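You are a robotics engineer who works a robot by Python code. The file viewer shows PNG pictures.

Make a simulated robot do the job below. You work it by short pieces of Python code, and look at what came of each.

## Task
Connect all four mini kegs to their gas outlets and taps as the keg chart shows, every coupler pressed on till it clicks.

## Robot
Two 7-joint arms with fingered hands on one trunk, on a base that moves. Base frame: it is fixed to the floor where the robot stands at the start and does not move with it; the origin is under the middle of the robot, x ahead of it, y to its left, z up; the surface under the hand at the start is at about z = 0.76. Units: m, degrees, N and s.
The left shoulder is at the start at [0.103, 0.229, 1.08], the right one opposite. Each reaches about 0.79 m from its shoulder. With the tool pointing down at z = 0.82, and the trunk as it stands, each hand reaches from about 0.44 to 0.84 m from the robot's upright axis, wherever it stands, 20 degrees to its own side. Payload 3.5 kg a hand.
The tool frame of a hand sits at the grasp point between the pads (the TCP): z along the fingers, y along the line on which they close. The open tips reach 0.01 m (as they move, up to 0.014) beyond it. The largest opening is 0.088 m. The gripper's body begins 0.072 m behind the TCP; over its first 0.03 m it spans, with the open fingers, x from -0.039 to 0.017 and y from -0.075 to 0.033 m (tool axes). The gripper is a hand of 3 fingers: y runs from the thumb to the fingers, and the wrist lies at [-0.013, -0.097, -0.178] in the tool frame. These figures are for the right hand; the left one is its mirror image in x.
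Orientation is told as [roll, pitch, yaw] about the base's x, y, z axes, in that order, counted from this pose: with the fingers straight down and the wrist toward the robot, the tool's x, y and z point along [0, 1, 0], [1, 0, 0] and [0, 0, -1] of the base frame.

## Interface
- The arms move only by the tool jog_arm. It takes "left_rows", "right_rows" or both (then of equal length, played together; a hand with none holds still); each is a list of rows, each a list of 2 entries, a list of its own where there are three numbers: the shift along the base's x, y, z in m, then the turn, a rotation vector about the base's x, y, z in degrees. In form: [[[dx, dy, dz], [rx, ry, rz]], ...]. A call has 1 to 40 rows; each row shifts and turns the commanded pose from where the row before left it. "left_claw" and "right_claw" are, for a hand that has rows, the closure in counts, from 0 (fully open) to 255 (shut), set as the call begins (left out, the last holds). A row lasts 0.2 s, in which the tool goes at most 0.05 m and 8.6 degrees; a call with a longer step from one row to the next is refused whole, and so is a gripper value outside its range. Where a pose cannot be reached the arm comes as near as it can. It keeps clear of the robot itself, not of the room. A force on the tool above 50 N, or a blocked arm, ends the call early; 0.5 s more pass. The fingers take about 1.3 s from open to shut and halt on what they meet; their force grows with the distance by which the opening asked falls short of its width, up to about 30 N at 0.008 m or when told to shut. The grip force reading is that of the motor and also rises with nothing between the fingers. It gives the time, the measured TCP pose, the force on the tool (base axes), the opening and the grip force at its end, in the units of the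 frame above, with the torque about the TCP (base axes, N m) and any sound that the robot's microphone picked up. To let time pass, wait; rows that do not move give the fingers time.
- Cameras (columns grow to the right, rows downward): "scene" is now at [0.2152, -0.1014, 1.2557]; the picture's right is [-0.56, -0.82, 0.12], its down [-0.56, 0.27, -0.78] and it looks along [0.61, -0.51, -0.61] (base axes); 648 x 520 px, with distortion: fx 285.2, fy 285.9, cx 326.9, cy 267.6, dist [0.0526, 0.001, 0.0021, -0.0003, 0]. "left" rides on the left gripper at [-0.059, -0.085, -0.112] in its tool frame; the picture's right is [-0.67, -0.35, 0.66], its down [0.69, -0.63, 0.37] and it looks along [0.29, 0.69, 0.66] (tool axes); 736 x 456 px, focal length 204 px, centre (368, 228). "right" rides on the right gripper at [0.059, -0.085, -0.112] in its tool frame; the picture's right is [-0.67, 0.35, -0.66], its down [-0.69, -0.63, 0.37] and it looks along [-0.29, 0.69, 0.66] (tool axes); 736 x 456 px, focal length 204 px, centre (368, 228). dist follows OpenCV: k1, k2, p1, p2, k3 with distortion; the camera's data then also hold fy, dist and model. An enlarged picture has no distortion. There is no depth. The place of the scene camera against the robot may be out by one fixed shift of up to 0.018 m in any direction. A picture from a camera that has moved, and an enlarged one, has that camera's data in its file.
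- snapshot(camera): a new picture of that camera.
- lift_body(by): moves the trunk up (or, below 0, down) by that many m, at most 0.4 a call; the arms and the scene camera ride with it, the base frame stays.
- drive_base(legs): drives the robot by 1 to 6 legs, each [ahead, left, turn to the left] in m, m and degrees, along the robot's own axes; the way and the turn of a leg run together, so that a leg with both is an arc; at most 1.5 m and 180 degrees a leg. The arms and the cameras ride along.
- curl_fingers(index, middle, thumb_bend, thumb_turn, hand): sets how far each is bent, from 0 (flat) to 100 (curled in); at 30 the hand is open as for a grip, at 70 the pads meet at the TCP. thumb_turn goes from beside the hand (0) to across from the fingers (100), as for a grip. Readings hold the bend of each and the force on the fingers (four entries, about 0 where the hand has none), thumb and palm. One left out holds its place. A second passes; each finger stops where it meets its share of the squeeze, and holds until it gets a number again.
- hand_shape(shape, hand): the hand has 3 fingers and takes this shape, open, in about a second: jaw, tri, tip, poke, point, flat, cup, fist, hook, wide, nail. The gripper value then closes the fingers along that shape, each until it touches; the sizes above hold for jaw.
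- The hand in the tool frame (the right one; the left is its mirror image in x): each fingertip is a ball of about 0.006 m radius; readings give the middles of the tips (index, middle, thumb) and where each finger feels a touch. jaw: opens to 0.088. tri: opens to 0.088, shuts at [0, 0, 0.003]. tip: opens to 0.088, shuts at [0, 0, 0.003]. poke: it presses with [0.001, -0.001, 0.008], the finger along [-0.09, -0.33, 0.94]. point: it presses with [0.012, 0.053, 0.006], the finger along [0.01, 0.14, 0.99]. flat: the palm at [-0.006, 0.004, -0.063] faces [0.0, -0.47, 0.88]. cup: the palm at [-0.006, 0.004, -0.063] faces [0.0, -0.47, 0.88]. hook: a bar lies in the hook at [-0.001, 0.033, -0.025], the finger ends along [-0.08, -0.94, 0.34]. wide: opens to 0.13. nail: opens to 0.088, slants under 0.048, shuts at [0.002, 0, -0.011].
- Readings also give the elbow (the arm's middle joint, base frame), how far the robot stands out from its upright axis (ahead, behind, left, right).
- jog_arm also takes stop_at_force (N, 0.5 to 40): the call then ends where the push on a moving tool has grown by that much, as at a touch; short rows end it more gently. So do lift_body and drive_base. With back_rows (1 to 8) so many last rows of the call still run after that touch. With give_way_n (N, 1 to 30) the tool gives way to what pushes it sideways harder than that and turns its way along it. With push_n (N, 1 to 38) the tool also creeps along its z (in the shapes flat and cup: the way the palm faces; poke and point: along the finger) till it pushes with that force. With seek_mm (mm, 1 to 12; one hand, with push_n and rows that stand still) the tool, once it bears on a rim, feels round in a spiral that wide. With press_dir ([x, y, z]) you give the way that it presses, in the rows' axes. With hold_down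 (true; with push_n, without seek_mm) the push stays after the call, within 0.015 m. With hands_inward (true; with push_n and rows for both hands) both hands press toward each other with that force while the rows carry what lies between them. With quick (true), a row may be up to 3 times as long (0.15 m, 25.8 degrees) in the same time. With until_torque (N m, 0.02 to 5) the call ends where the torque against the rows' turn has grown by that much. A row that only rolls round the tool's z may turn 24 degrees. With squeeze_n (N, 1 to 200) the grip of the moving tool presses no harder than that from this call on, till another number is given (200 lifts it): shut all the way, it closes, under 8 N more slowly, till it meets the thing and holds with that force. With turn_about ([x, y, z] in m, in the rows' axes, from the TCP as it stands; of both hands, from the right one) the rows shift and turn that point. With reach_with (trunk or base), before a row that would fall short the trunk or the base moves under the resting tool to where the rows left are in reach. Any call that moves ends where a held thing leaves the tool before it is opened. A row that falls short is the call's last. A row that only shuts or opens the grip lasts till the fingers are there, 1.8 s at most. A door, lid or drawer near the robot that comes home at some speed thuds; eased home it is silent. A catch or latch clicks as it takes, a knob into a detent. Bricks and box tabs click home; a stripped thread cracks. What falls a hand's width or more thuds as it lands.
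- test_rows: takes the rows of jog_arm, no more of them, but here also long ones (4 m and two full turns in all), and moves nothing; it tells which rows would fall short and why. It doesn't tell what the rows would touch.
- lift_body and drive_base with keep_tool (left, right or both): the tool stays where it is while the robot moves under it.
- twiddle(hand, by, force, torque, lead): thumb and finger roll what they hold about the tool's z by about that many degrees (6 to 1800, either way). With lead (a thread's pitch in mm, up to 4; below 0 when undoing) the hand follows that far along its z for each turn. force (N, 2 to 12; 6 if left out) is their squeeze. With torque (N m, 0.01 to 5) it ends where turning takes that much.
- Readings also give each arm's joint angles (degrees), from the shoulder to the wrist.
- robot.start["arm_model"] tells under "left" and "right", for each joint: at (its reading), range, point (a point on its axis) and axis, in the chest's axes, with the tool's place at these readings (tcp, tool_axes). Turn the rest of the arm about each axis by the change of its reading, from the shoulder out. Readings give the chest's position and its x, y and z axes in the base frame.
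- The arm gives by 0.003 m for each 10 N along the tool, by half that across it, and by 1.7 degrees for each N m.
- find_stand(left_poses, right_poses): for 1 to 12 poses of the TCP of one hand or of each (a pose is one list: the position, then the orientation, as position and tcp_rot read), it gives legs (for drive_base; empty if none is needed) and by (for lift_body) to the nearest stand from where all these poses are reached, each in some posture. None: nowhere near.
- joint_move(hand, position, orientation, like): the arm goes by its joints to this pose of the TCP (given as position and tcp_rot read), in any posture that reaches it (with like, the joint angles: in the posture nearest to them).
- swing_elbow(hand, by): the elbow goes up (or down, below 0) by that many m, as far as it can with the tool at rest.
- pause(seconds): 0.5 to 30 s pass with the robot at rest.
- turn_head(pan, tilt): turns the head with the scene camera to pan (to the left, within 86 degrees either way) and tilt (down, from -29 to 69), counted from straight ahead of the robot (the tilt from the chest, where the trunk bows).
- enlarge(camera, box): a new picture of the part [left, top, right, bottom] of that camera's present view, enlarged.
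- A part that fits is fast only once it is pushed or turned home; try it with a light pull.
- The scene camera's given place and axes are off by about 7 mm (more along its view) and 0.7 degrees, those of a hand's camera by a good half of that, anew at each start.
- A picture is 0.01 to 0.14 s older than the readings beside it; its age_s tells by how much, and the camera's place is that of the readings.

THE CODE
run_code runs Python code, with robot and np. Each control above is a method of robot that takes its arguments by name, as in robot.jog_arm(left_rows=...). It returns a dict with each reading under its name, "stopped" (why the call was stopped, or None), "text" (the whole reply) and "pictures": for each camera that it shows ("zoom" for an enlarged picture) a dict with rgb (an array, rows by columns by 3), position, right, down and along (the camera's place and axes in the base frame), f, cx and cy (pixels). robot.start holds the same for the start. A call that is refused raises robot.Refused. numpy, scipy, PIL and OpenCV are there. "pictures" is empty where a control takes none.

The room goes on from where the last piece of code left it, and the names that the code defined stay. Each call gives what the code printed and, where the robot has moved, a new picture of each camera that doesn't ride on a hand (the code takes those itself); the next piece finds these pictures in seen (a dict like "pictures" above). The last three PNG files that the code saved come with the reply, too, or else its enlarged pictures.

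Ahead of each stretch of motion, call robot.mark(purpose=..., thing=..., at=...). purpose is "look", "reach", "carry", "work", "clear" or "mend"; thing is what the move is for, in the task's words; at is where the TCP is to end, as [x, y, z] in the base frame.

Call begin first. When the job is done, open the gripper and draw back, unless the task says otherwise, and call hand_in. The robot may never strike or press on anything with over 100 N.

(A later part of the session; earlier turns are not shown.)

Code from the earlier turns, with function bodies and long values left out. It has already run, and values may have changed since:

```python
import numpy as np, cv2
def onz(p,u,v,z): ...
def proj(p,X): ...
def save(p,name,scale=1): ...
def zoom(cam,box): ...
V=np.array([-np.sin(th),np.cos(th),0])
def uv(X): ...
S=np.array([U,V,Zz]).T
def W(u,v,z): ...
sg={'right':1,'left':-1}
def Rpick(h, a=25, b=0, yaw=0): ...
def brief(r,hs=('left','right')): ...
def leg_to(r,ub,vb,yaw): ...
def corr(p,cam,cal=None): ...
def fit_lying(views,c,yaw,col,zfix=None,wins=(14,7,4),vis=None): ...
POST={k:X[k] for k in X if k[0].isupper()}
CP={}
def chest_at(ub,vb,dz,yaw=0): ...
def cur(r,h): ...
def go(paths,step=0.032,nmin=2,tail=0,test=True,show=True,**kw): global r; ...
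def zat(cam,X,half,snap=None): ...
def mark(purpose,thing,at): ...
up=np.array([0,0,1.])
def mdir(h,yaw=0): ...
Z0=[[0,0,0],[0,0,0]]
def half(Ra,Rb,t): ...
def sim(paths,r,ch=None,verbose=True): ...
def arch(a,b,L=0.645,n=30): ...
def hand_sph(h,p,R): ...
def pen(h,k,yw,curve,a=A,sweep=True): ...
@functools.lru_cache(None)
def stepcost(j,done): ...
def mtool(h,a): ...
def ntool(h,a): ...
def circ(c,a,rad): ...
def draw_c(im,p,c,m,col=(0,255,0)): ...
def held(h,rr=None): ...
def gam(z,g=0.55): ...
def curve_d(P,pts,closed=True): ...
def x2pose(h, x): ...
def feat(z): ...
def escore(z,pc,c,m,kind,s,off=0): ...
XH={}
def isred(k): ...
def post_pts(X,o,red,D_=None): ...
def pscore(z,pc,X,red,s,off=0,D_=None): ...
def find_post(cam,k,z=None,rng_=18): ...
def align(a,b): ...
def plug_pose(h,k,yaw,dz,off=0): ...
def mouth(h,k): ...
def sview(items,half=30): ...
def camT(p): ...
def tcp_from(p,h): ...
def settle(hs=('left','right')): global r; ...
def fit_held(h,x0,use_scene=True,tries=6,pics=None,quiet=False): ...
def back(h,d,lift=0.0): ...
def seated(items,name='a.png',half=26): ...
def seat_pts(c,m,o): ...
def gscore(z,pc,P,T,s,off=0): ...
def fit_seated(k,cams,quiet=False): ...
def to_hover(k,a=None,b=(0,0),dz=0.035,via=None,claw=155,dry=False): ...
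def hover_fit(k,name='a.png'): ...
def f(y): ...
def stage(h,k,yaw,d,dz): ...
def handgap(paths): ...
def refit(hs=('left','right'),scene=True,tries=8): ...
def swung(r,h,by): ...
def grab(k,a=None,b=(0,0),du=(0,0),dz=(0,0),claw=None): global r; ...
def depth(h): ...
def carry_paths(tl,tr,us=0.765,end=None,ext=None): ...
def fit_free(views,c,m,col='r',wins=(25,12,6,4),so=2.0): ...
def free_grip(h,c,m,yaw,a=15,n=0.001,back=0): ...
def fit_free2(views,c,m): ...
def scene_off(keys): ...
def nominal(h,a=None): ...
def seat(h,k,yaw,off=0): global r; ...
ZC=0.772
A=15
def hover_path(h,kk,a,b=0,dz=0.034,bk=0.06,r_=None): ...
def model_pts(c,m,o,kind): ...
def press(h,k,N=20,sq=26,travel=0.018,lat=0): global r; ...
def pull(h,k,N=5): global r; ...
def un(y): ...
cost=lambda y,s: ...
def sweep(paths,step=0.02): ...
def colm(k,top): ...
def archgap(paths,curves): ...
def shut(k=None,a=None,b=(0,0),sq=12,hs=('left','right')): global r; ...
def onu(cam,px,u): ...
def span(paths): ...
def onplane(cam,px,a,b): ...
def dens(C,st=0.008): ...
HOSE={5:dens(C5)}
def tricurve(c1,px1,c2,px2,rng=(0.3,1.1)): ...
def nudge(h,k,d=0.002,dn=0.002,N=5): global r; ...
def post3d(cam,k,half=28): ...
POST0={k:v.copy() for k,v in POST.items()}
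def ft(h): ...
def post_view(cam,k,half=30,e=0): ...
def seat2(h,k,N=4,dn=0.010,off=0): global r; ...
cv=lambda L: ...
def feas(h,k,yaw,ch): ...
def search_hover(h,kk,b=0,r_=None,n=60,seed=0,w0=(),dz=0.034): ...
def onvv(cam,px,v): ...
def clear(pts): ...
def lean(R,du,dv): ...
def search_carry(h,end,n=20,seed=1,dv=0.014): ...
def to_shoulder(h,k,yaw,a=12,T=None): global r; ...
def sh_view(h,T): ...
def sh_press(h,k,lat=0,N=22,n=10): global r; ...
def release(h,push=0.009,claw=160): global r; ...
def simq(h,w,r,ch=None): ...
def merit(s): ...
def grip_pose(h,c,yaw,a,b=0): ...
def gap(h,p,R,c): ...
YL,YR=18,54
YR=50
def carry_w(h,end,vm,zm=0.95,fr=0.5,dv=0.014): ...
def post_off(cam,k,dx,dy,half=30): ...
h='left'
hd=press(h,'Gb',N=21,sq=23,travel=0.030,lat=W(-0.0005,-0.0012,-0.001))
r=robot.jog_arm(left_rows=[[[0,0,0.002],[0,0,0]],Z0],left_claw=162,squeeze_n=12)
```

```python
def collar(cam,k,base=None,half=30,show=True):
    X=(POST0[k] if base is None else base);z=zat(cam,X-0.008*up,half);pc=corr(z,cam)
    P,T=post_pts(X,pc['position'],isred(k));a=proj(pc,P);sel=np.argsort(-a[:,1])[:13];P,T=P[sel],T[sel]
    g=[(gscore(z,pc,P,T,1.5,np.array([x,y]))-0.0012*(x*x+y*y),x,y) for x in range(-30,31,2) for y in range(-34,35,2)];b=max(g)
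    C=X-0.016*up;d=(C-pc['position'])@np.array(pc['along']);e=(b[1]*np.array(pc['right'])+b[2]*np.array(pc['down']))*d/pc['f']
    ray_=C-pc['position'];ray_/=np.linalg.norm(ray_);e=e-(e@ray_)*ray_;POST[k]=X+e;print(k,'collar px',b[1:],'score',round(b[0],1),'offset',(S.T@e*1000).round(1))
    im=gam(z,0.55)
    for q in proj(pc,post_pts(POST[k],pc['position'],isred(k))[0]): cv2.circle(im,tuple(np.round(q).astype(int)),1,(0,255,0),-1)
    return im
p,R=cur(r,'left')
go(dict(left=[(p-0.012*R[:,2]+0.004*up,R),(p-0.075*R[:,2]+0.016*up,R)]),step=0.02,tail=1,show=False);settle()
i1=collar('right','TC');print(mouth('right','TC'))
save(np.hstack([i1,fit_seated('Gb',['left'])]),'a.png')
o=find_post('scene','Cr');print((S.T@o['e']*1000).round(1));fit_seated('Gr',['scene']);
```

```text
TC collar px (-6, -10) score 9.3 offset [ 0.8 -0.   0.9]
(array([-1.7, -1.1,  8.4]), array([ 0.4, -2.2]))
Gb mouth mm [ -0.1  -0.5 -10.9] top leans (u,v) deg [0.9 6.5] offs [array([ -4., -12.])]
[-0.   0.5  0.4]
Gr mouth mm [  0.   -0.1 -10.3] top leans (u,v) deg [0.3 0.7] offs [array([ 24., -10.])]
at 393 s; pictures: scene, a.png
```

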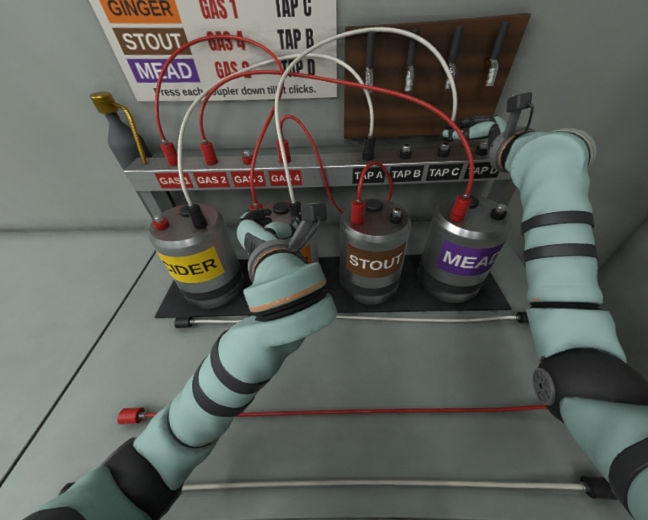

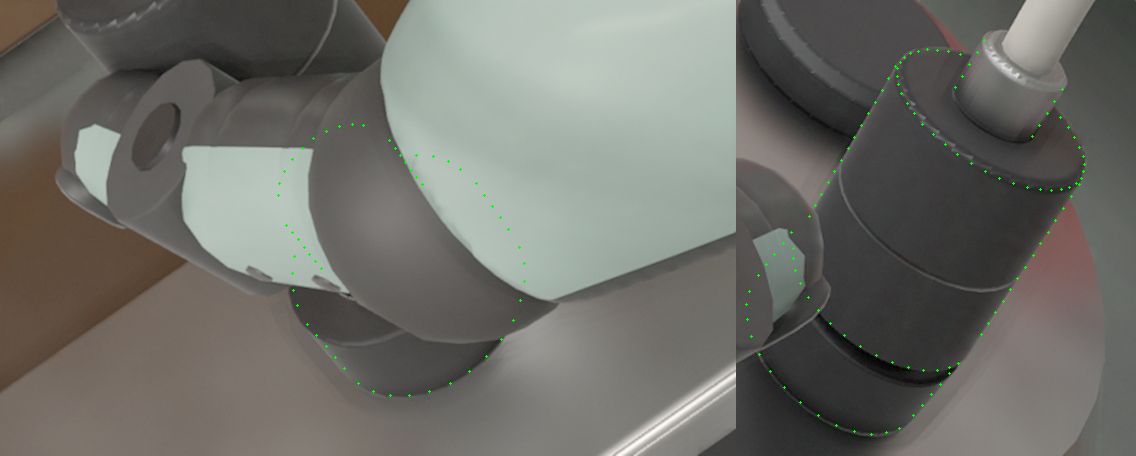

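```python
h='right';mark('work','black coupler onto TAP C',plug_pose(h,'TC',YR,-0.011)[0])
z=seat2(h,'TC',dn=0.012)
refit((h,),scene=False,tries=2);depth(h);i1=collar('right','TC');print(mouth(h,'TC'));save(i1,'a.png')
```

```text
seat TC 394.8 stopped in row 6 (ri None ('F', array([-1.6,  0.4, -1.2]), 'M', array([-0.04,  0.01, -0.05])) [6.9, 2.3, 0.0, 0.1, 10.7, 0.0] mouth (array([ 0.2,  1.4, -6.6]), array([ 0.4, -2.1]))
right in hand mm [-1.3  1.  -0.1] tilt [ 7.4 -0.4] off [ 5. -3.] score -57.2 tipdist [14.5 14.2 14.8] along [-5.8  7.  -1.3]
     mouths [(np.float64(-57.2), [-14.9, 0.9, 1.6], [7.0, -0.0]), (np.float64(-55.2), [-15.1, 0.4, 0.8], [4.0, -3.0])]
     [6.9, 2.3, 0.0, 0.1, 10.7, 0.0]
    right tips beyond the axis, mm (index, middle, thumb) [5.3 1.8 2.5]
TC collar px (-14, -8) score 3.6 offset [0.9 0.8 1.2]
(array([ 0.2, -0.3, -6.2]), array([-2.2, -3.6]))
at 395 s; pictures: scene, r.png, a.png
```

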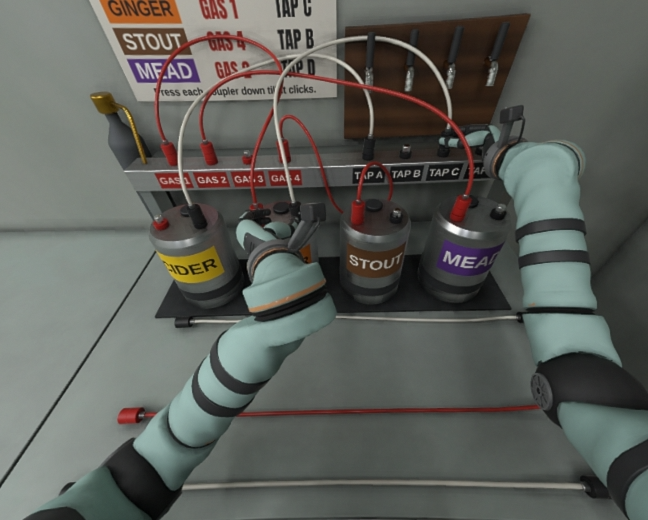

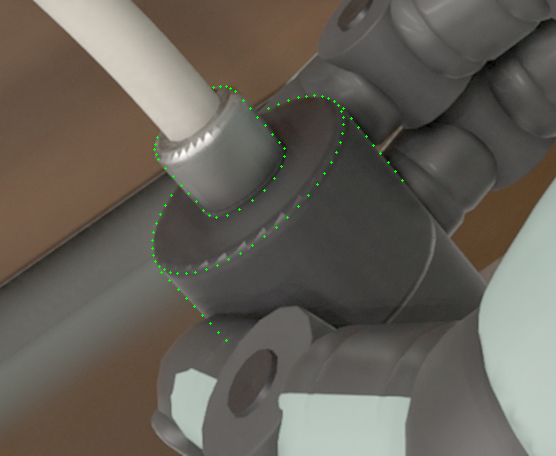

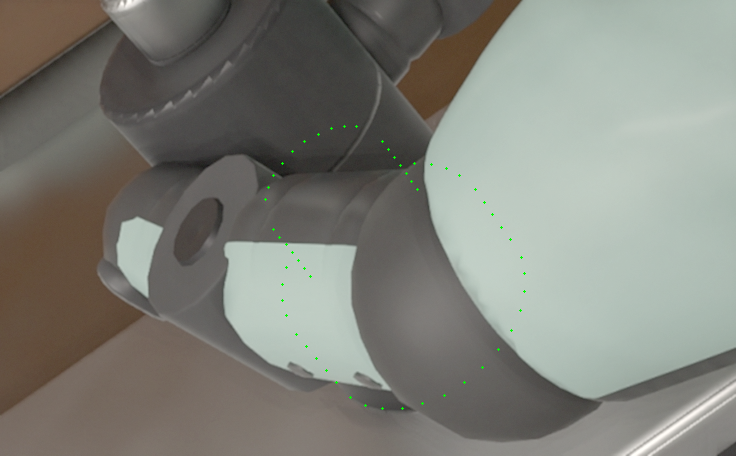

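```python
def pull2(h,k,want=4.5,kz=0.00055):
    global r
    f0=r[h+'_ft_force'][2];d=(f0+want)*kz;n=max(2,int(round(d/0.002)))
    r=robot.jog_arm(**{h+'_rows':[[[0,0,d/n],[0,0,0]]]*n});hd=r.get('heard');settle([h]);print('pull',round(d*1000,1),'mm',ft(h),hd,mouth(h,k));return d
hd=press(h,'TC',N=21,sq=26,travel=0.030,lat=W(-0.0015,0,-0.001));print(r['t'],ft(h),r[h+'_fingertips'])
if hd: dp=pull2(h,'TC',kz=0.0007)
XH[h]=XH[h]+np.array([0.0015,0,0,0,0]);refit((h,),scene=False,tries=4);depth(h);print(mouth(h,'TC'))
z=zat('scene',POST['TC']+0.0*up,24);save(np.hstack([post_view('right','TC',40),cv2.resize(gam(z,0.6),(568,456))]),'a.png')
```

```text
press TC stopped in row 8 (right hand): the force on the tool changed HEARD snap F [0.5, 0.4, 3.3] [17.6, 8.7, 0.0, 0.0, 26.9, 0.1] 0.0154
  mouth (array([ -0.2,  -2.5, -15. ]), array([-1.5, -3.4]))
397.0 ('F', array([0.4, 0.5, 3.3]), 'M', array([-0.  ,  0.01,  0.03])) [[0.0103, 0.0142, 0.0023], [-0.0079, 0.0149, 0.0032], [0.0037, -0.0127, 0.0013]]
pull 5.5 mm ('F', array([-0.5,  0.9, -6.6]), 'M', array([ 0.02, -0.02,  0.01])) None (array([ -1.2,   0.1, -13. ]), array([-2.1, -3.6]))
right in hand mm [-0.3  1.  -0.9] tilt [11.7 -1.1] off [-6.  7.] score -56.8 tipdist [13.8 13.9 14.2] along [-7.2  8.7 -1.3]
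     mouths [(np.float64(-56.8), [-13.7, 0.8, 1.9], [12.0, -1.0]), (np.float64(-56.8), [-13.8, 0.8, 1.9], [12.0, -1.0]), (np.float64(-52.7), [-14.0, 0.9, 1.6], [10.0, -2.0])]
     [16.7, 8.1, 0.1, 0.0, 26.5, 0.0]
    right tips beyond the axis, mm (index, middle, thumb) [5.7 1.9 3.4]
(array([ -1.1,   0.6, -12. ]), array([-0. ,  0.1]))
at 398 s; pictures: scene, r.png, a.png
```

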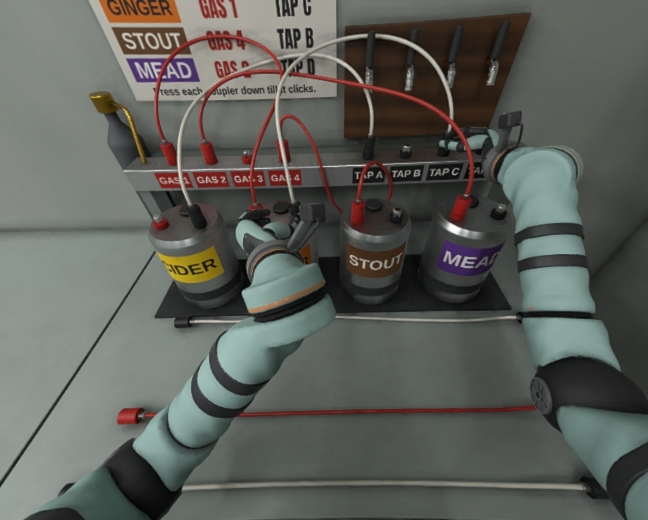

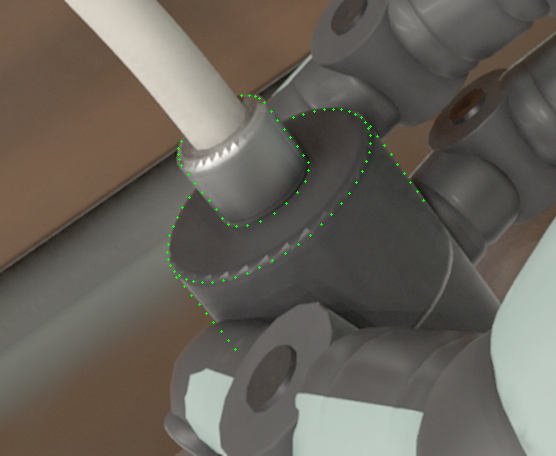

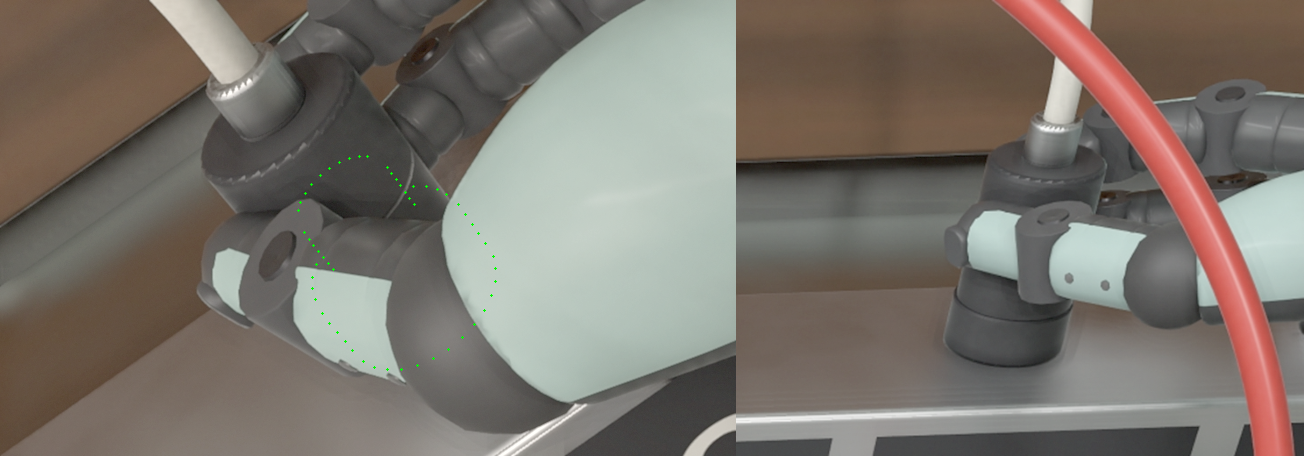

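```python
p,R=cur(r,'right');wr=[(p-0.015*R[:,2]+0.003*up,R),(W(0.90,-0.565,1.065),R),(W(0.80,-0.60,1.05),plug_pose('right','TC',38,0)[1])]
mark('clear','black coupler on TAP C',wr[-1][0])
r=robot.jog_arm(right_rows=[[[0,0,-0.003],[0,0,0]],Z0],right_claw=160,squeeze_n=12);settle()
pL,RL=cur(r,'left');paths=dict(right=wr,left=[(W(0.745,-0.10,1.03),plug_pose('left','Gb',26,0)[1])])
sim(paths,r);archgap(paths,{'4':HOSE[4],'TD':colm('TD',0.001),'Mb':colm('Mb',0.001),'Gr':colm('Gr',0.05)})
go(paths,show=False)
mark('reach','red gas line for the CIDER keg',grip_pose('left',*CP['r2L'],A)[0])
r=robot.drive_base(legs=[leg_to(r,0.105,-0.183,0)]);settle();brief(r)
P3={c:robot.snapshot(camera=c)['pictures'][c] for c in('left','right','scene')}
save(np.vstack([P3['left']['rgb'],P3['right']['rgb']]),'a.png')
z=zoom('scene',[130,10,400,230]);save(z['rgb'],'b.png')
```

```text
right 9 maxerr 0.0001 min table 0.079 min rack 0.169 qend [ 39.  22.  27. 118.  49. -82.  99.] q6 min -82.0
left 9 maxerr 0.0001 min table 0.082 min rack 0.569 qend [  44.   12.  -13.  133.   21. -121.  148.] q6 min -121.0
every row is in reach
left fingertips at the last pose, as now bent (base frame): [[0.701, -0.302, 1.032], [0.697, -0.3, 1.019], [0.668, -0.334, 1.031]]
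right fingertips at the last pose, as now bent (base frame): [[0.597, -0.831, 1.054], [0.594, -0.834, 1.04], [0.579, -0.79, 1.05]]
right 13 {'4': (np.float64(0.021), 0), 'TD': (np.float64(0.004), 0), 'Mb': (np.float64(0.03), 0), 'Gr': (np.float64(0.357), 0)}
left 13 {'4': (np.float64(0.218), 10), 'TD': (np.float64(0.412), 0), 'Mb': (np.float64(0.359), 0), 'Gr': (np.float64(0.055), 2)}
t 404.0 stopped None base [0.0449, -0.2088, -17.3] chest [0.0717, -0.2493, 1.0953]
  left uvz [ 0.6811 -0.047   1.0312] rot [-69.63145901080556, 3.2097462151686256, 46.6729987643371] F [0.0, -0.1, 0.2] open 0.0338 gf 0.0 elb [0.373 0.1   0.848] q [42.6, 16.1, -11.9, 130.0, 21.5, -115.4, 149.1]
  right uvz [ 0.7339 -0.5496  1.0511] rot [78.61480246340885, -1.0805562384148308, -69.59408717812437] F [-0.1, 0.0, 0.7] open 0.0323 gf 0.0 elb [ 0.357 -0.522  0.852] q [39.9, 21.6, 24.0, 115.4, 44.7, -78.3, 99.1]
at 404 s; pictures: scene, a.png, b.png
```

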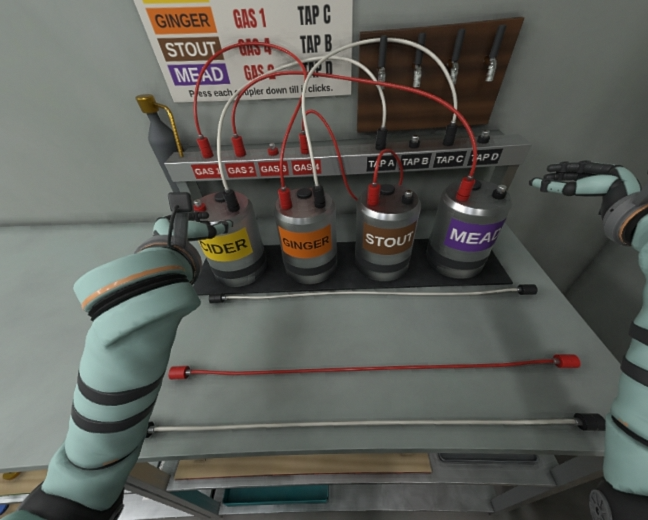

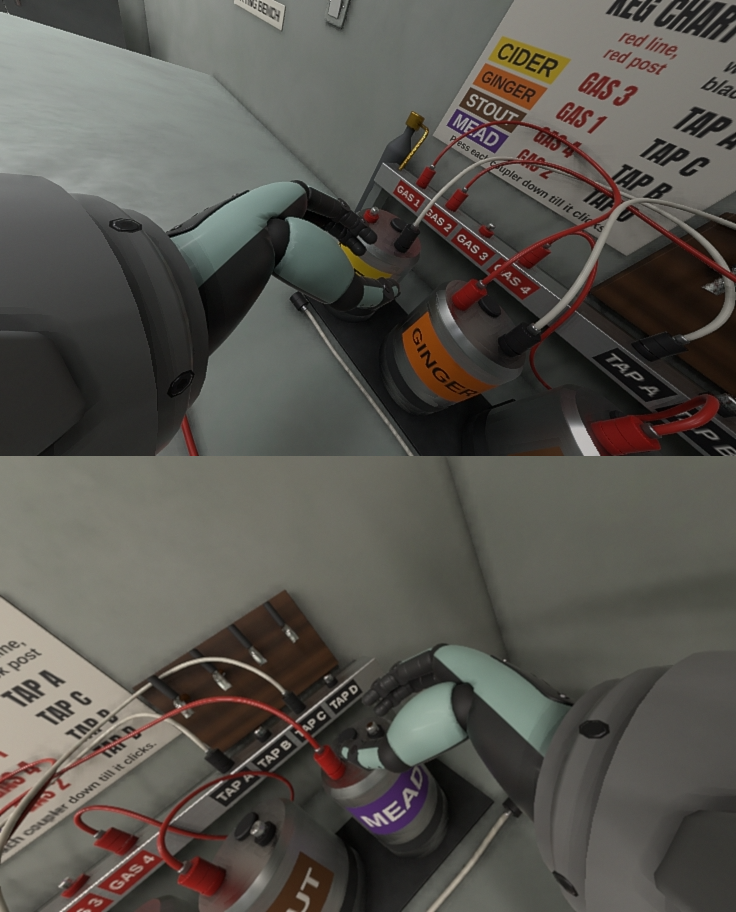

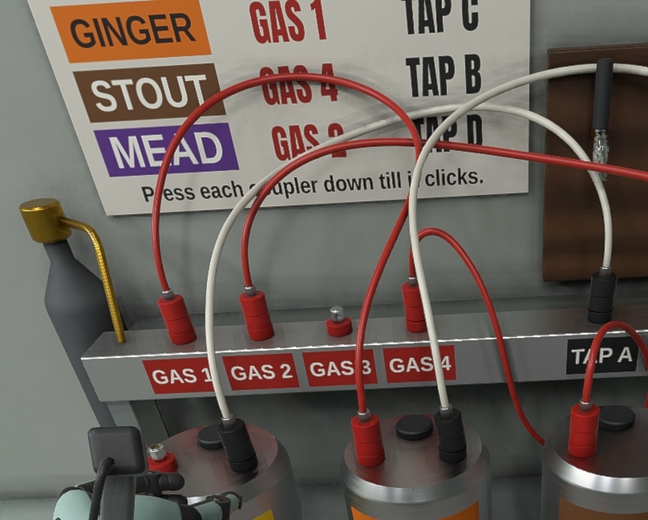

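```python
for kk in('r2L','r2R'):
    z=zat('scene',CP[kk][0],22);c,yw,e,E=fit_lying([(z,'scene')],*CP[kk],'r',zfix=ZC,vis={},wins=(30,15,6));print(kk,uv(c),'was',uv(CP[kk][0]),round(yw,1),round(e,2));CP[kk]=(np.r_[c[:2],ZC],float(np.clip(yw,-4,4)))
sc=corr(P3['scene'],'scene');lc=corr(P3['left'],'left')
cv2_=lambda L:[(130+x*270/648,10+y*220/520) for x,y in L]
print('hose2');C2=tricurve(sc,cv2_([(359,380),(362,320),(378,260),(400,215),(418,165),(408,118),(375,92),(320,77),(260,80),(200,110),(165,160),(156,230)]),lc,[(487,283),(510,262),(545,242),(585,228),(612,215),(620,200),(608,175),(575,145),(535,127),(495,120),(465,126),(442,148),(432,165)],(0.45,1.05))
print('hose6');C6=tricurve(sc,cv2_([(438,370),(424,300),(414,230),(418,170),(445,120),(490,92)]),lc,[(537,325),(565,300),(590,262),(610,225),(632,202),(660,198),(700,207),(735,222)],(0.45,1.0))
pl=search_hover('left','r2L',0,n=30);pr=search_hover('right','r2R',0,n=40)
paths=dict(left=pl,right=pr);sim(paths,r);handgap(paths)
```

```text
r2L [0.5732 0.071  0.772 ] was [0.5687 0.0719 0.7716] -0.2 0.49
r2R [ 0.5813 -0.6315  0.772 ] was [ 0.5781 -0.6308  0.7716] 0.3 0.49
hose2
(279.58333333333337, 170.76923076923077) [ 0.83  -0.128  1.037] 0.3
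(280.83333333333337, 145.3846153846154) [ 0.842 -0.136  1.078] 0.3
(287.5, 120.0) [ 0.853 -0.152  1.116] 0.4
(296.66666666666663, 100.96153846153847) [ 0.901 -0.167  1.132] 0.6
(304.16666666666663, 79.8076923076923) [ 0.976 -0.178  1.148] 0.3
(300.0, 59.92307692307692) [ 1.044 -0.168  1.168] 0.1
(286.25, 48.92307692307692) [ 1.071 -0.14   1.183] 0.4
(263.33333333333337, 42.57692307692308) [ 1.086 -0.092  1.193] 0.3
(238.33333333333331, 43.84615384615385) [ 1.083 -0.04   1.193] 0.4
(213.33333333333331, 56.53846153846154) [1.053 0.009 1.178] 0.4
(198.75, 77.6923076923077) [0.969 0.02  1.159] 0.2
(195.0, 107.3076923076923) [1.198 0.142 1.051] 0.1
hose6
(312.5, 166.53846153846155) [ 0.839 -0.19   1.039] 0.5
(306.66666666666663, 136.9230769230769) [ 0.867 -0.182  1.082] 0.3
(302.5, 107.3076923076923) [ 0.907 -0.176  1.12 ] 0.4
(304.16666666666663, 81.92307692307692) [ 0.879 -0.185  1.164] 0.3
(315.41666666666663, 60.76923076923077) [ 0.996 -0.201  1.173] 3.8
(334.16666666666663, 48.92307692307692) [ 1.185 -0.241  1.164] 0.1
left r2L 0 [0.39 0.67 0.3  0.37 0.62 0.14] {'err': np.float64(0.0), 'table': np.float64(0.11), 'rack': np.float64(0.714), 'q': array([  20.064,   41.412,  -18.176,  126.243,   46.958, -109.905,   68.686]), 'q6': np.float64(-139.023), 'q7': np.float64(146.612), 'q2': np.float64(44.355), 'q4': np.float64(138.031)}
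right r2R 0 [0.69 0.43 0.19 0.19 0.67 0.08] {'err': np.float64(0.0), 'table': np.float64(0.113), 'rack': np.float64(0.086), 'q': array([ 10.967,  45.998,   5.756, 118.175,  53.604, -95.629,  40.587]), 'q6': np.float64(-103.367), 'q7': np.float64(99.443), 'q2': np.float64(48.989), 'q4': np.float64(129.592)}
left 23 maxerr 0.0003 min table 0.11 min rack 0.712 qend [  23.   42.  -15.  130.   55. -119.   72.] q6 min -139.0
right 23 maxerr 0.0001 min table 0.112 min rack 0.086 qend [  13.   49.    8.  121.   60. -103.   45.] q6 min -103.0
every row is in reach
left fingertips at the last pose, as now bent (base frame): [[0.587, -0.114, 0.803], [0.591, -0.102, 0.807], [0.545, -0.097, 0.805]]
right fingertips at the last pose, as now bent (base frame): [[0.388, -0.776, 0.802], [0.385, -0.79, 0.806], [0.344, -0.766, 0.804]]
hand gap 0.428 keg gap 0.102
at 404 s; pictures: scene, 1250_zoom.png, 1252_zoom.png
```

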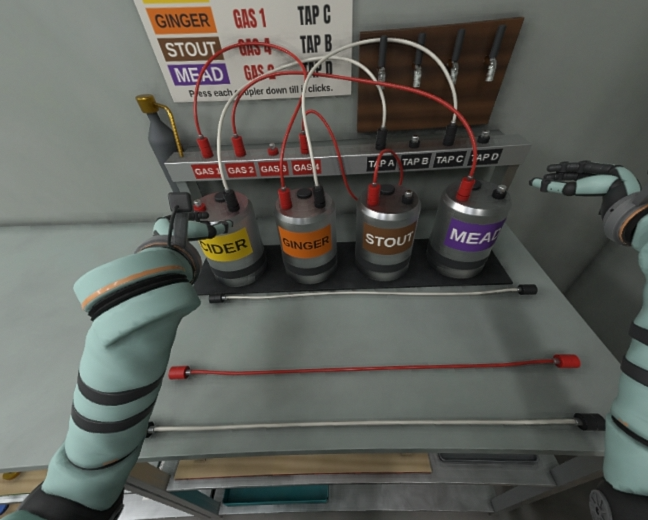

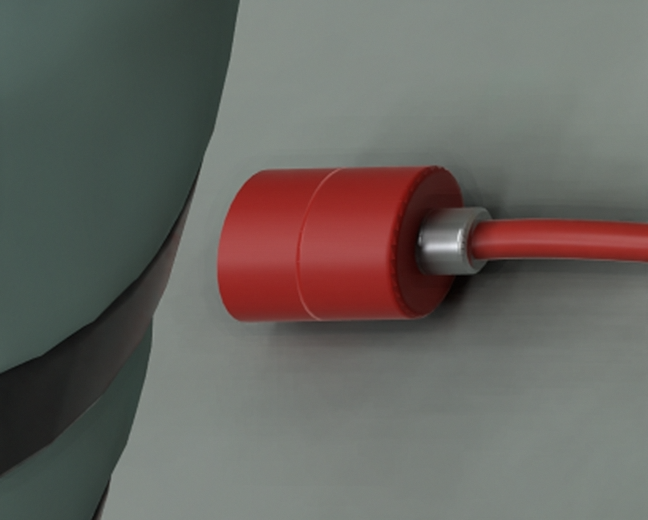

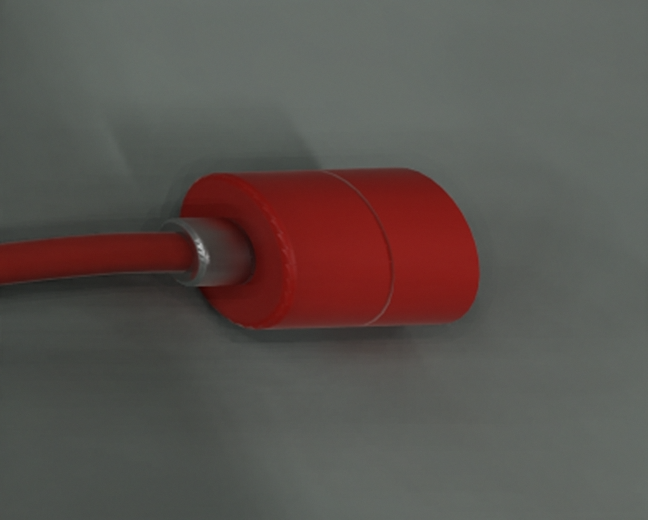

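```python
for by in(-0.012,-0.02,-0.03):
    r2=swung(r,'right',by);print(by,np.round(r2['right_joint angles']));search_hover('right','r2R',0,r_=r2,n=20)
```

```text
-0.012 [ 43.  16.  29. 116.  45. -82.  93.]
right r2R 0 [0.33 0.15 0.27 0.65 0.23 0.07] {'err': np.float64(0.0), 'table': np.float64(0.101), 'rack': np.float64(0.112), 'q': array([  12.486,   36.236,   11.584,  118.28 ,   51.635, -100.937,   33.284]), 'q6': np.float64(-122.895), 'q7': np.float64(93.49), 'q2': np.float64(42.983), 'q4': np.float64(123.576)}
-0.02 [ 43.  16.  29. 116.  45. -82.  93.]
right r2R 0 [0.33 0.15 0.27 0.65 0.23 0.07] {'err': np.float64(0.0), 'table': np.float64(0.101), 'rack': np.float64(0.112), 'q': array([  12.486,   36.236,   11.584,  118.28 ,   51.635, -100.937,   33.284]), 'q6': np.float64(-122.895), 'q7': np.float64(93.49), 'q2': np.float64(42.983), 'q4': np.float64(123.576)}
-0.03 [ 43.  16.  29. 116.  45. -82.  93.]
right r2R 0 [0.33 0.15 0.27 0.65 0.23 0.07] {'err': np.float64(0.0), 'table': np.float64(0.101), 'rack': np.float64(0.112), 'q': array([  12.486,   36.236,   11.584,  118.28 ,   51.635, -100.937,   33.284]), 'q6': np.float64(-122.895), 'q7': np.float64(93.49), 'q2': np.float64(42.983), 'q4': np.float64(123.576)}
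at 404 s; pictures: none, as the robot has not moved
```

```python
CP['tmp']=(CP['r2R'][0]+0.05*V,0.0);pr1=search_hover('right','tmp',0,n=30,dz=0.07)[:2];pr1[1]=(pr1[1][0],half(pr1[1][1],grip_pose('right',*CP['r2R'],A)[1],0.5));print(simq('right',pr1,r),[uv(p) for p,R in pr1])
go(dict(left=pl[:2],right=pr1),left_claw=158,right_claw=158,tail=0)
q2=r['right_joint angles'][1]
if q2>30: r=robot.swing_elbow(hand='right',by=-min(0.065,(q2-24)*0.0027));brief(r,('right',))
settle();gl=grip_pose('left',*CP['r2L'],A);gr=grip_pose('right',*CP['r2R'],A)
rest=dict(left=[(gl[0]+0.034*up,gl[1])],right=[(gr[0]+0.034*up,gr[1])]);s_=simq('right',rest['right']+[gr],r);print(s_)
if s_['rack']>0.115: go(rest,step=0.024,tail=1);settle();hover_fit('r2')
```

```text
right tmp 0 [0.64 0.2  0.07 0.27 0.59 0.11] {'err': np.float64(0.0), 'table': np.float64(0.111), 'rack': np.float64(0.096), 'q': array([  14.466,   44.626,   -2.237,  122.371,   51.028, -102.413,   50.99 ]), 'q6': np.float64(-118.498), 'q7': np.float64(100.637), 'q2': np.float64(48.994), 'q4': np.float64(130.564)}
{'err': np.float64(0.00014685091291695898), 'table': np.float64(0.112), 'rack': np.float64(0.083), 'q': array([  22.7181,   51.1195,    7.7286,  128.7679,   75.2111, -119.2186,   66.8917]), 'q6': np.float64(-119.26201909052556), 'q7': np.float64(100.59986455631922), 'q2': np.float64(52.37528738483386), 'q4': np.float64(130.40463339217285)} [array([ 0.6365, -0.5553,  1.0384]), array([ 0.5863, -0.5756,  0.8816])]
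t 409.1 stopped None base [0.0451, -0.209, -17.3] chest [0.0697, -0.2499, 1.096]
  left uvz [0.578  0.058  0.9136] rot [3.8, -5.6, -9.2] F [0.8, -0.1, 0.9] open 0.0345 gf 0.0 elb [0.317 0.258 0.9  ] q [32.4, 47.4, -6.8, 136.1, 78.7, -134.0, 96.5]
  right uvz [ 0.5835 -0.5754  0.8808] rot [-6.9, -3.9, -20.8] F [0.5, 0.5, 0.0] open 0.0323 gf 0.2 elb [ 0.262 -0.662  0.913] q [21.3, 54.0, 5.9, 128.5, 73.8, -114.5, 66.9]
   err left [-0.2  1.5  1.1] 0.3
   err right [-2.8  0.2 -0.8] 0.3
   out [0.53, 0.265, 0.49, 0.582] {}
t 410.2 stopped None base [0.0451, -0.209, -17.3] chest [0.07, -0.2499, 1.0955]
  right uvz [ 0.5829 -0.5753  0.8808] rot [-6.7, -4.1, -20.8] F [-0.2, -0.1, -0.8] open 0.0323 gf 0.0 elb [ 0.286 -0.581  0.846] q [25.7, 31.8, 16.3, 128.8, 70.9, -132.3, 56.9]
{'err': np.float64(2.409147315628687e-05), 'table': np.float64(0.132), 'rack': np.float64(0.137), 'q': array([  13.8674,   31.0881,   14.3825,  118.1582,   50.0529, -103.3672,   29.3386]), 'q6': np.float64(-130.11630880816134), 'q7': np.float64(53.26321624217554), 'q2': np.float64(32.97487015901559), 'q4': np.float64(128.14222133252855)}
t 411.8 stopped None base [0.0451, -0.209, -17.3] chest [0.0697, -0.2498, 1.0958]
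  left uvz [0.5747 0.0671 0.8056] rot [14.6, 0.0, -17.5] F [-0.3, 0.2, 0.1] open 0.0345 gf 0.0 elb [0.288 0.267 0.894] q [25.7, 49.4, -21.6, 127.9, 55.8, -112.6, 77.1]
  right uvz [ 0.5805 -0.6308  0.8091] rot [-14.7, 0.1, -17.5] F [0.0, -0.7, 0.7] open 0.0323 gf 0.1 elb [ 0.244 -0.584  0.835] q [17.4, 31.7, 16.9, 119.8, 55.6, -112.1, 32.7]
   err left [ 1.6 -0.8 -1.2] 0.4
   err right [-0.7 -2.3  2.3] 0.6
   out [0.531, 0.265, 0.5, 0.489] {}
r2L [0.5726 0.0717 0.772 ] was [0.5732 0.071  0.772 ] -0.6 0.49 44 clear (np.float64(0.17), np.float64(0.777))
r2R [ 0.5801 -0.6287  0.772 ] was [ 0.5813 -0.6315  0.772 ] 0.4 1.04 54 clear (np.float64(0.139), np.float64(0.14))
at 412 s; pictures: scene, a.png
```

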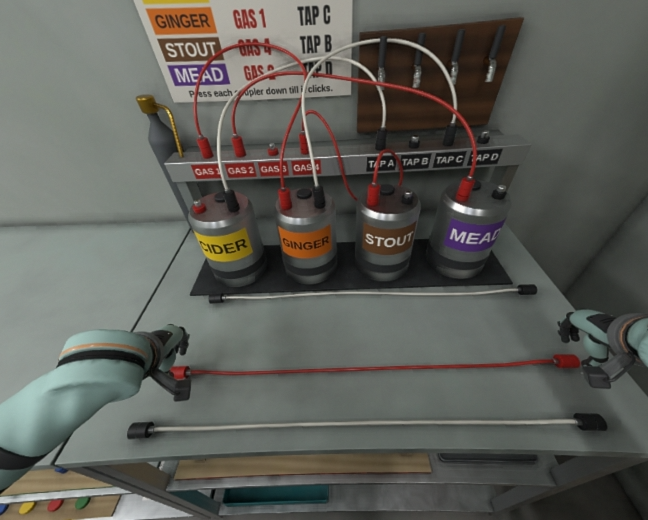

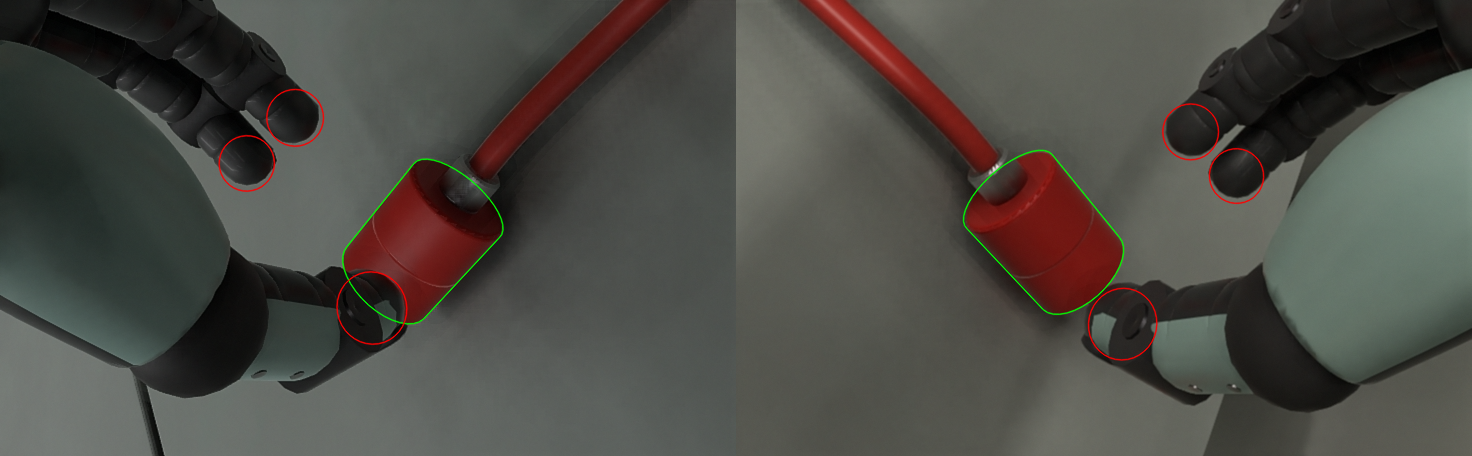

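```python
def grip_pose(h,c,yaw,a,b=0):
    R=Rpick(h,a,b,yaw);return c-0.003*mdir(h,yaw)+0.0011*up,R
for k in('r2L','r2R'): CP[k]=(CP[k][0],0.0)
ok=grab('r2')
if ok:
    shut('r2')
    for hh in sg: nominal(hh)
    refit(scene=False,tries=4)
    for hh in sg: depth(hh)
```

```text
t 414.1 stopped None base [0.0451, -0.209, -17.3] chest [0.0697, -0.2497, 1.0958]
  left uvz [0.5748 0.0698 0.7728] rot [15.2, 0.0, -17.4] F [0.5, 0.1, 0.6] open 0.0345 gf 0.0 elb [0.276 0.267 0.888] q [23.8, 49.5, -25.5, 124.9, 48.6, -105.4, 75.3]
  right uvz [ 0.5824 -0.6275  0.7734] rot [-15.2, -0.1, -17.2] F [0.5, -0.8, 1.0] open 0.0323 gf 0.1 elb [ 0.227 -0.573  0.824] q [14.4, 29.4, 14.5, 117.1, 48.2, -102.7, 27.8]
   err left [ 2.2  1.1 -0.3] 0.2
   err right [ 2.2 -1.9  0.3] 0.2
   out [0.532, 0.265, 0.501, 0.477] {}
settled err {'left': array([1.3, 2.2, 0.1]), 'right': array([3.7, 0.9, 0.1])}
t 415.6 stopped None base [0.0451, -0.209, -17.3] chest [0.0697, -0.2498, 1.0958]
  left uvz [0.5733 0.0689 0.7728] rot [15.2, 0.0, -17.4] F [0.3, -0.1, -0.4] open 0.0212 gf 11.9 elb [0.278 0.267 0.887] q [23.9, 49.4, -25.4, 125.1, 48.7, -105.8, 75.5]
  right uvz [ 0.5785 -0.6278  0.772 ] rot [-15.2, -0.1, -17.2] F [-0.2, -0.5, -0.1] open 0.0175 gf 11.2 elb [ 0.223 -0.575  0.826] q [13.7, 29.5, 14.8, 117.8, 48.4, -102.7, 27.7]
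left [6.3, 3.1, 0.0, 0.0, 9.4, 0.0] [[-0.0041, 0.0143, 0.0032], [0.0089, 0.0163, 0.0026], [0.0001, -0.0145, 0.0022]]
right [6.9, 4.0, 0.0, 0.1, 10.6, 0.1] [[0.0042, 0.0133, 0.0036], [-0.0089, 0.0143, 0.0034], [-0.0001, -0.0153, 0.0017]]
left in hand mm [1.4 0.7 1.2] tilt [15.1 -0.2] off [ 2. -6.] score -67.5 tipdist [14.  15.7 15.2] along [-4.9  7.5 -1. ]
     mouths [(np.float64(-67.5), [14.6, 0.6, 4.8], [15.0, -0.0]), (np.float64(-67.5), [14.6, 0.6, 4.8], [15.0, -0.0]), (np.float64(-67.5), [14.6, 0.6, 4.7], [15.0, -0.0])]
     [6.3, 3.1, 0.0, 0.0, 9.4, 0.0]
right in hand mm [-1.7 -1.2  0.5] tilt [17.  -1.4] off [3. 0.] score -65.8 tipdist [15.1 15.7 14.3] along [-5.1  7.3 -0.9]
     mouths [(np.float64(-65.8), [-14.8, -1.5, 4.5], [17.0, -1.0]), (np.float64(-65.8), [-14.8, -1.4, 4.6], [17.0, -1.0]), (np.float64(-60.0), [-15.3, -1.1, 4.4], [15.0, -1.0])]
     [6.9, 4.0, 0.0, 0.1, 10.6, 0.1]
    right tips beyond the axis, mm (index, middle, thumb) [4.7 0.7 1.6]
    left tips beyond the axis, mm (index, middle, thumb) [ 3.3 -0.6  1.3]
at 416 s; pictures: scene, l.png, r.png
```

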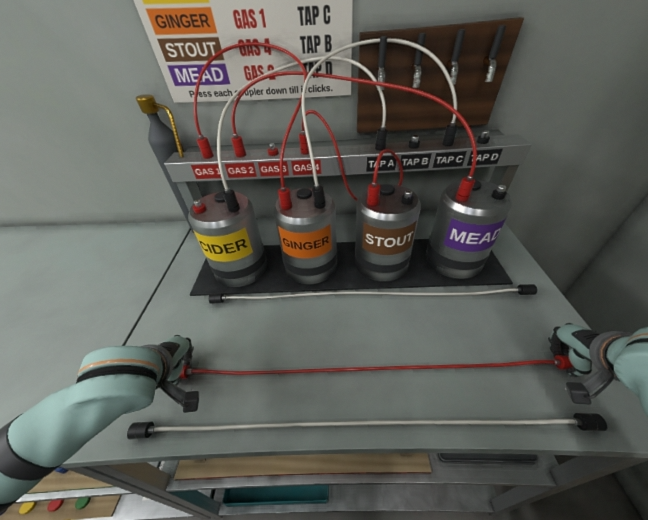

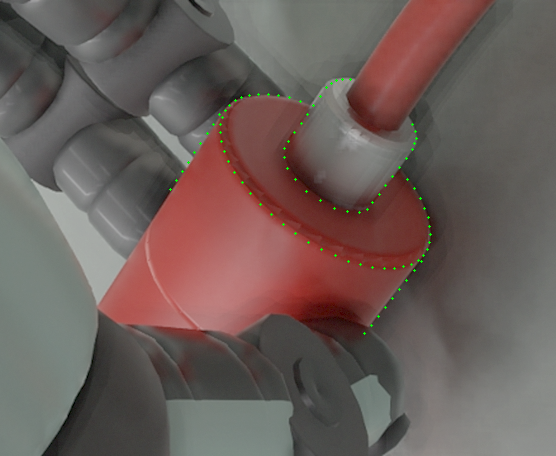

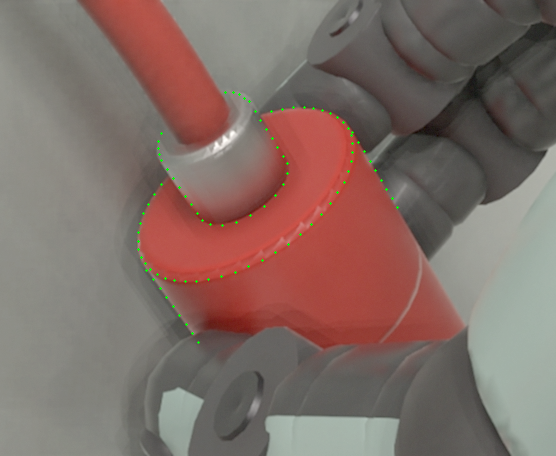

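```python
s=corr(robot.snapshot(camera='scene')['pictures']['scene'],'scene');print([uv(onz(s,*p,0.7605)).round(3) for p in((15,472),(50,468),(100,461),(330,456))])
HOSE[2]=dens(np.array([POST['Gr']+0.025*up,W(0.836,-0.129,1.04),W(0.843,-0.136,1.078),W(0.862,-0.152,1.112),*C2[3:10],W(0.99,0.045,1.14),POST['G1']+0.04*up,POST['G1']+0.02*up]))
POST['G3']=POST0['G3'].copy();obs=np.vstack([HOSE[2],HOSE[5],HOSE[4],colm('G2',0.03),colm('G4',0.06)])
for yw in(12,16,20,24):
    print(yw,[gap('right',*plug_pose('right','G3',yw,dz),obs) for dz in(0.012,-0.012)],[ (vb,)+tuple(np.round(x,3).tolist() for x in feas('right','G3',yw,chest_at(0.168,vb,0.03))) for vb in(0.0,0.05)])
YR=18;QR=plug_pose('right','G3',YR,0.012)[1]
for u in np.arange(0.80,0.98,0.025):
    print(round(u,3),[max((gap('right',W(u,v,zz),QR,obs),round(v,3)) for v in np.arange(-0.11,-0.04,0.003)) for zz in(1.06,1.075)])
for yw in(35,45): print([tuple(np.round(x,3).tolist() for x in feas('left','Cr',yw,chest_at(0.168,vb,0.03))) for vb in(0.0,0.05)],gap('left',*plug_pose('left','Cr',yw,-0.012),np.vstack([HOSE[5],colm('Cb',0.02)])))
```

```text
[array([0.438, 0.263, 0.76 ]), array([0.44 , 0.215, 0.76 ]), array([0.444, 0.145, 0.76 ]), array([ 0.438, -0.208,  0.76 ])]
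12 [np.float64(0.004), np.float64(-0.0)] [(0.0, 0.0, [84.227, -2.018, -3.19, 46.416, -29.27, -75.372, 156.965], [0.232, 0.497], 0.562), (0.05, 0.0, [78.658, 2.108, -1.909, 56.186, -25.212, -74.543, 149.626], [0.207, 0.546], 0.545)]
16 [np.float64(0.013), np.float64(0.01)] [(0.0, 0.0, [81.649, -0.534, -4.276, 51.309, -25.369, -72.753, 151.58], [0.22, 0.497], 0.554), (0.05, 0.0, [76.772, 3.712, -2.678, 59.704, -20.914, -71.935, 144.775], [0.199, 0.546], 0.538)]
20 [np.float64(0.009), np.float64(0.004)] [(0.0, 0.0, [79.583, 1.07, -5.117, 55.203, -21.182, -70.09, 146.466], [0.211, 0.497], 0.547), (0.05, 0.0, [75.211, 5.43, -3.29, 62.549, -16.312, -69.357, 140.058], [0.193, 0.546], 0.532)]
24 [np.float64(0.0), np.float64(-0.005)] [(0.0, 0.0, [77.922, 2.763, -5.761, 58.291, -16.707, -67.407, 141.494], [0.204, 0.496], 0.541), (0.05, 0.0, [73.937, 7.23, -3.768, 64.78, -11.428, -66.792, 135.394], [0.188, 0.546], 0.527)]
0.8 [(np.float64(0.039), np.float64(-0.059)), (np.float64(0.043), np.float64(-0.056))]
0.825 [(np.float64(0.019), np.float64(-0.059)), (np.float64(0.024), np.float64(-0.059))]
0.85 [(np.float64(0.013), np.float64(-0.062)), (np.float64(0.015), np.float64(-0.062))]
0.875 [(np.float64(0.006), np.float64(-0.059)), (np.float64(0.012), np.float64(-0.059))]
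0.9 [(np.float64(0.006), np.float64(-0.068)), (np.float64(0.009), np.float64(-0.068))]
0.925 [(np.float64(0.011), np.float64(-0.065)), (np.float64(0.01), np.float64(-0.068))]
0.95 [(np.float64(0.014), np.float64(-0.08)), (np.float64(0.016), np.float64(-0.077))]
0.975 [(np.float64(0.016), np.float64(-0.092)), (np.float64(0.02), np.float64(-0.092))]
[(0.0, [46.365, 0.74, -11.355, 104.334, -4.703, -74.605, 129.307], [0.08, 0.863], 0.406), (0.0, [49.479, -3.808, -15.258, 99.014, -11.13, -75.513, 134.314], [0.09, 0.863], 0.425)] 0.043
[(0.0, [45.716, 6.321, -9.675, 105.517, 9.399, -68.997, 120.14], [0.081, 0.898], 0.401), (0.0, [48.651, 1.519, -13.877, 101.285, 2.158, -69.515, 124.725], [0.088, 0.898], 0.417)] 0.046
at 416 s; pictures: none, as the robot has not moved
```

```python
YL,YR=42,17
QL=plug_pose('left','Cr',YL,0.012)[1];QR=plug_pose('right','G3',YR,0.012)[1];QL0=plug_pose('left','Cr',30,0.012)[1];QR0=plug_pose('right','G3',22,0.012)[1]
wl=carry_w('left',(W(0.665,0.115,1.07),lean(QL0,3,0)),0.075,zm=0.95,fr=0.5,dv=0.002);wr=carry_w('right',(W(0.69,-0.365,1.075),lean(QR0,3,0)),-0.495,zm=0.96,fr=0.55,dv=0.026)
paths=dict(left=wl,right=wr);span(paths);sl,sr=simq('left',wl,r),simq('right',wr,r);print({k:np.round(v,3) for k,v in sl.items()},{k:np.round(v,3) for k,v in sr.items()});handgap(paths)
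assert sr['rack']>0.115 and sl['err']<0.002 and sr['err']<0.002
mark('carry','red gas line for the CIDER keg',wl[-1][0])
go(paths,tail=0,squeeze_n=10)
if not r['stopped'] and min(r['left_opening'],r['right_opening'])>0.012:
    r=robot.drive_base(legs=[leg_to(r,0.166,0.05,0)]);brief(r);settle()
    refit(scene=False,tries=3)
    for hh in sg: depth(hh)
    P3={c:robot.snapshot(camera=c)['pictures'][c] for c in('left','right')}
    save(np.vstack([P3['left']['rgb'],P3['right']['rgb']]),'a.png')
```

```text
span [0.651, 0.638, 0.625, 0.614, 0.604, 0.596, 0.588, 0.581, 0.574, 0.567, 0.56, 0.553, 0.546, 0.538, 0.531, 0.524, 0.517, 0.509, 0.502, 0.495, 0.487, 0.482, 0.48]
tiltL [1.0, 3.0, 6.0, 10.0, 14.0, 18.0, 22.0, 27.0, 31.0, 35.0, 40.0, 44.0, 48.0, 53.0, 57.0, 62.0, 66.0, 70.0, 75.0, 79.0, 84.0, 86.0, 87.0]
tiltR [3.0, 4.0, 7.0, 11.0, 15.0, 19.0, 23.0, 27.0, 31.0, 35.0, 40.0, 44.0, 48.0, 53.0, 57.0, 61.0, 66.0, 70.0, 75.0, 79.0, 83.0, 86.0, 87.0]
{'err': np.float64(0.0), 'table': np.float64(0.154), 'rack': np.float64(0.777), 'q': array([ 32.491,  32.54 ,  19.446, 132.477,  49.018, -99.803, 129.411]), 'q6': np.float64(-114.209), 'q7': np.float64(129.411), 'q2': np.float64(49.495), 'q4': np.float64(135.523)} {'err': np.float64(0.0), 'table': np.float64(0.097), 'rack': np.float64(0.153), 'q': array([  51.445,   -7.992,   -3.583,  125.444,   -2.291, -109.871,  121.538]), 'q6': np.float64(-130.226), 'q7': np.float64(121.538), 'q2': np.float64(16.738), 'q4': np.float64(135.623)}
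hand gap 0.359 keg gap 0.127
t 421.3 stopped None base [0.0451, -0.209, -17.3] chest [0.0721, -0.2489, 1.0958]
  left uvz [0.6657 0.1132 1.0699] rot [-72.3, 1.2, 43.3] F [0.0, 0.4, -0.8] open 0.021 gf 10.2 elb [0.33  0.182 0.849] q [34.0, 27.6, 20.0, 132.6, 46.5, -101.6, 126.3]
  right uvz [ 0.6909 -0.3639  1.0763] rot [70.3, -0.7, -85.0] F [-0.2, 0.7, 0.0] open 0.0172 gf 10.4 elb [ 0.408 -0.425  0.876] q [53.2, 9.6, -12.9, 125.5, 15.4, -123.3, 144.5]
   err left [ 0.7 -1.8 -0.1] 0.6
   err right [0.9 1.1 1.3] 0.5
   out [0.605, 0.265, 0.411, 0.336] {}
t 423.9 stopped None base [0.1736, -0.0042, -17.6] chest [0.222, -0.0315, 1.0928]
  left uvz [0.7293 0.3451 1.0676] rot [-72.0, 1.3, 42.7] F [0.3, -0.4, -0.8] open 0.0191 gf 9.8 elb [0.403 0.41  0.852] q [35.8, 26.4, 19.0, 137.1, 47.9, -108.3, 129.2]
  right uvz [ 0.7553 -0.1308  1.0733] rot [69.9, -0.3, -85.3] F [-0.6, -1.4, 0.4] open 0.0174 gf 10.3 elb [ 0.466 -0.195  0.873] q [52.0, 9.3, -9.9, 130.0, 17.7, -125.6, 143.2]
left in hand mm [1.5 0.3 1.5] tilt [7.  0.6] off [-6. 16.] score -61.1 tipdist [15.1 14.  14.8] along [-6.3  8.8 -1.4]
     mouths [(np.float64(-61.1), [15.1, 0.5, 3.2], [7.0, 1.0]), (np.float64(-61.1), [15.0, 0.4, 3.1], [7.0, 1.0]), (np.float64(-61.1), [15.0, 0.3, 2.9], [7.0, 1.0])]
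     [4.3, 3.3, 0.0, 0.0, 7.7, 0.0]
right in hand mm [-1.6 -1.9 -0.6] tilt [14.3 -1.2] off [4. 1.] score -62.3 tipdist [15.3 16.4 15.2] along [-6.   8.5 -1.2]
     mouths [(np.float64(-62.3), [-14.9, -2.2, 2.7], [14.0, -1.0]), (np.float64(-62.0), [-14.9, -1.7, 3.5], [15.0, -1.0]), (np.float64(-61.9), [-14.9, -1.6, 3.5], [15.0, -1.0])]
     [6.1, 3.5, 0.0, 0.0, 9.3, 0.0]
    right tips beyond the axis, mm (index, middle, thumb) [5.2 1.3 3.1]
    left tips beyond the axis, mm (index, middle, thumb) [ 2.3 -0.6  0.9]
at 424 s; pictures: scene, l.png, r.png, a.png
```

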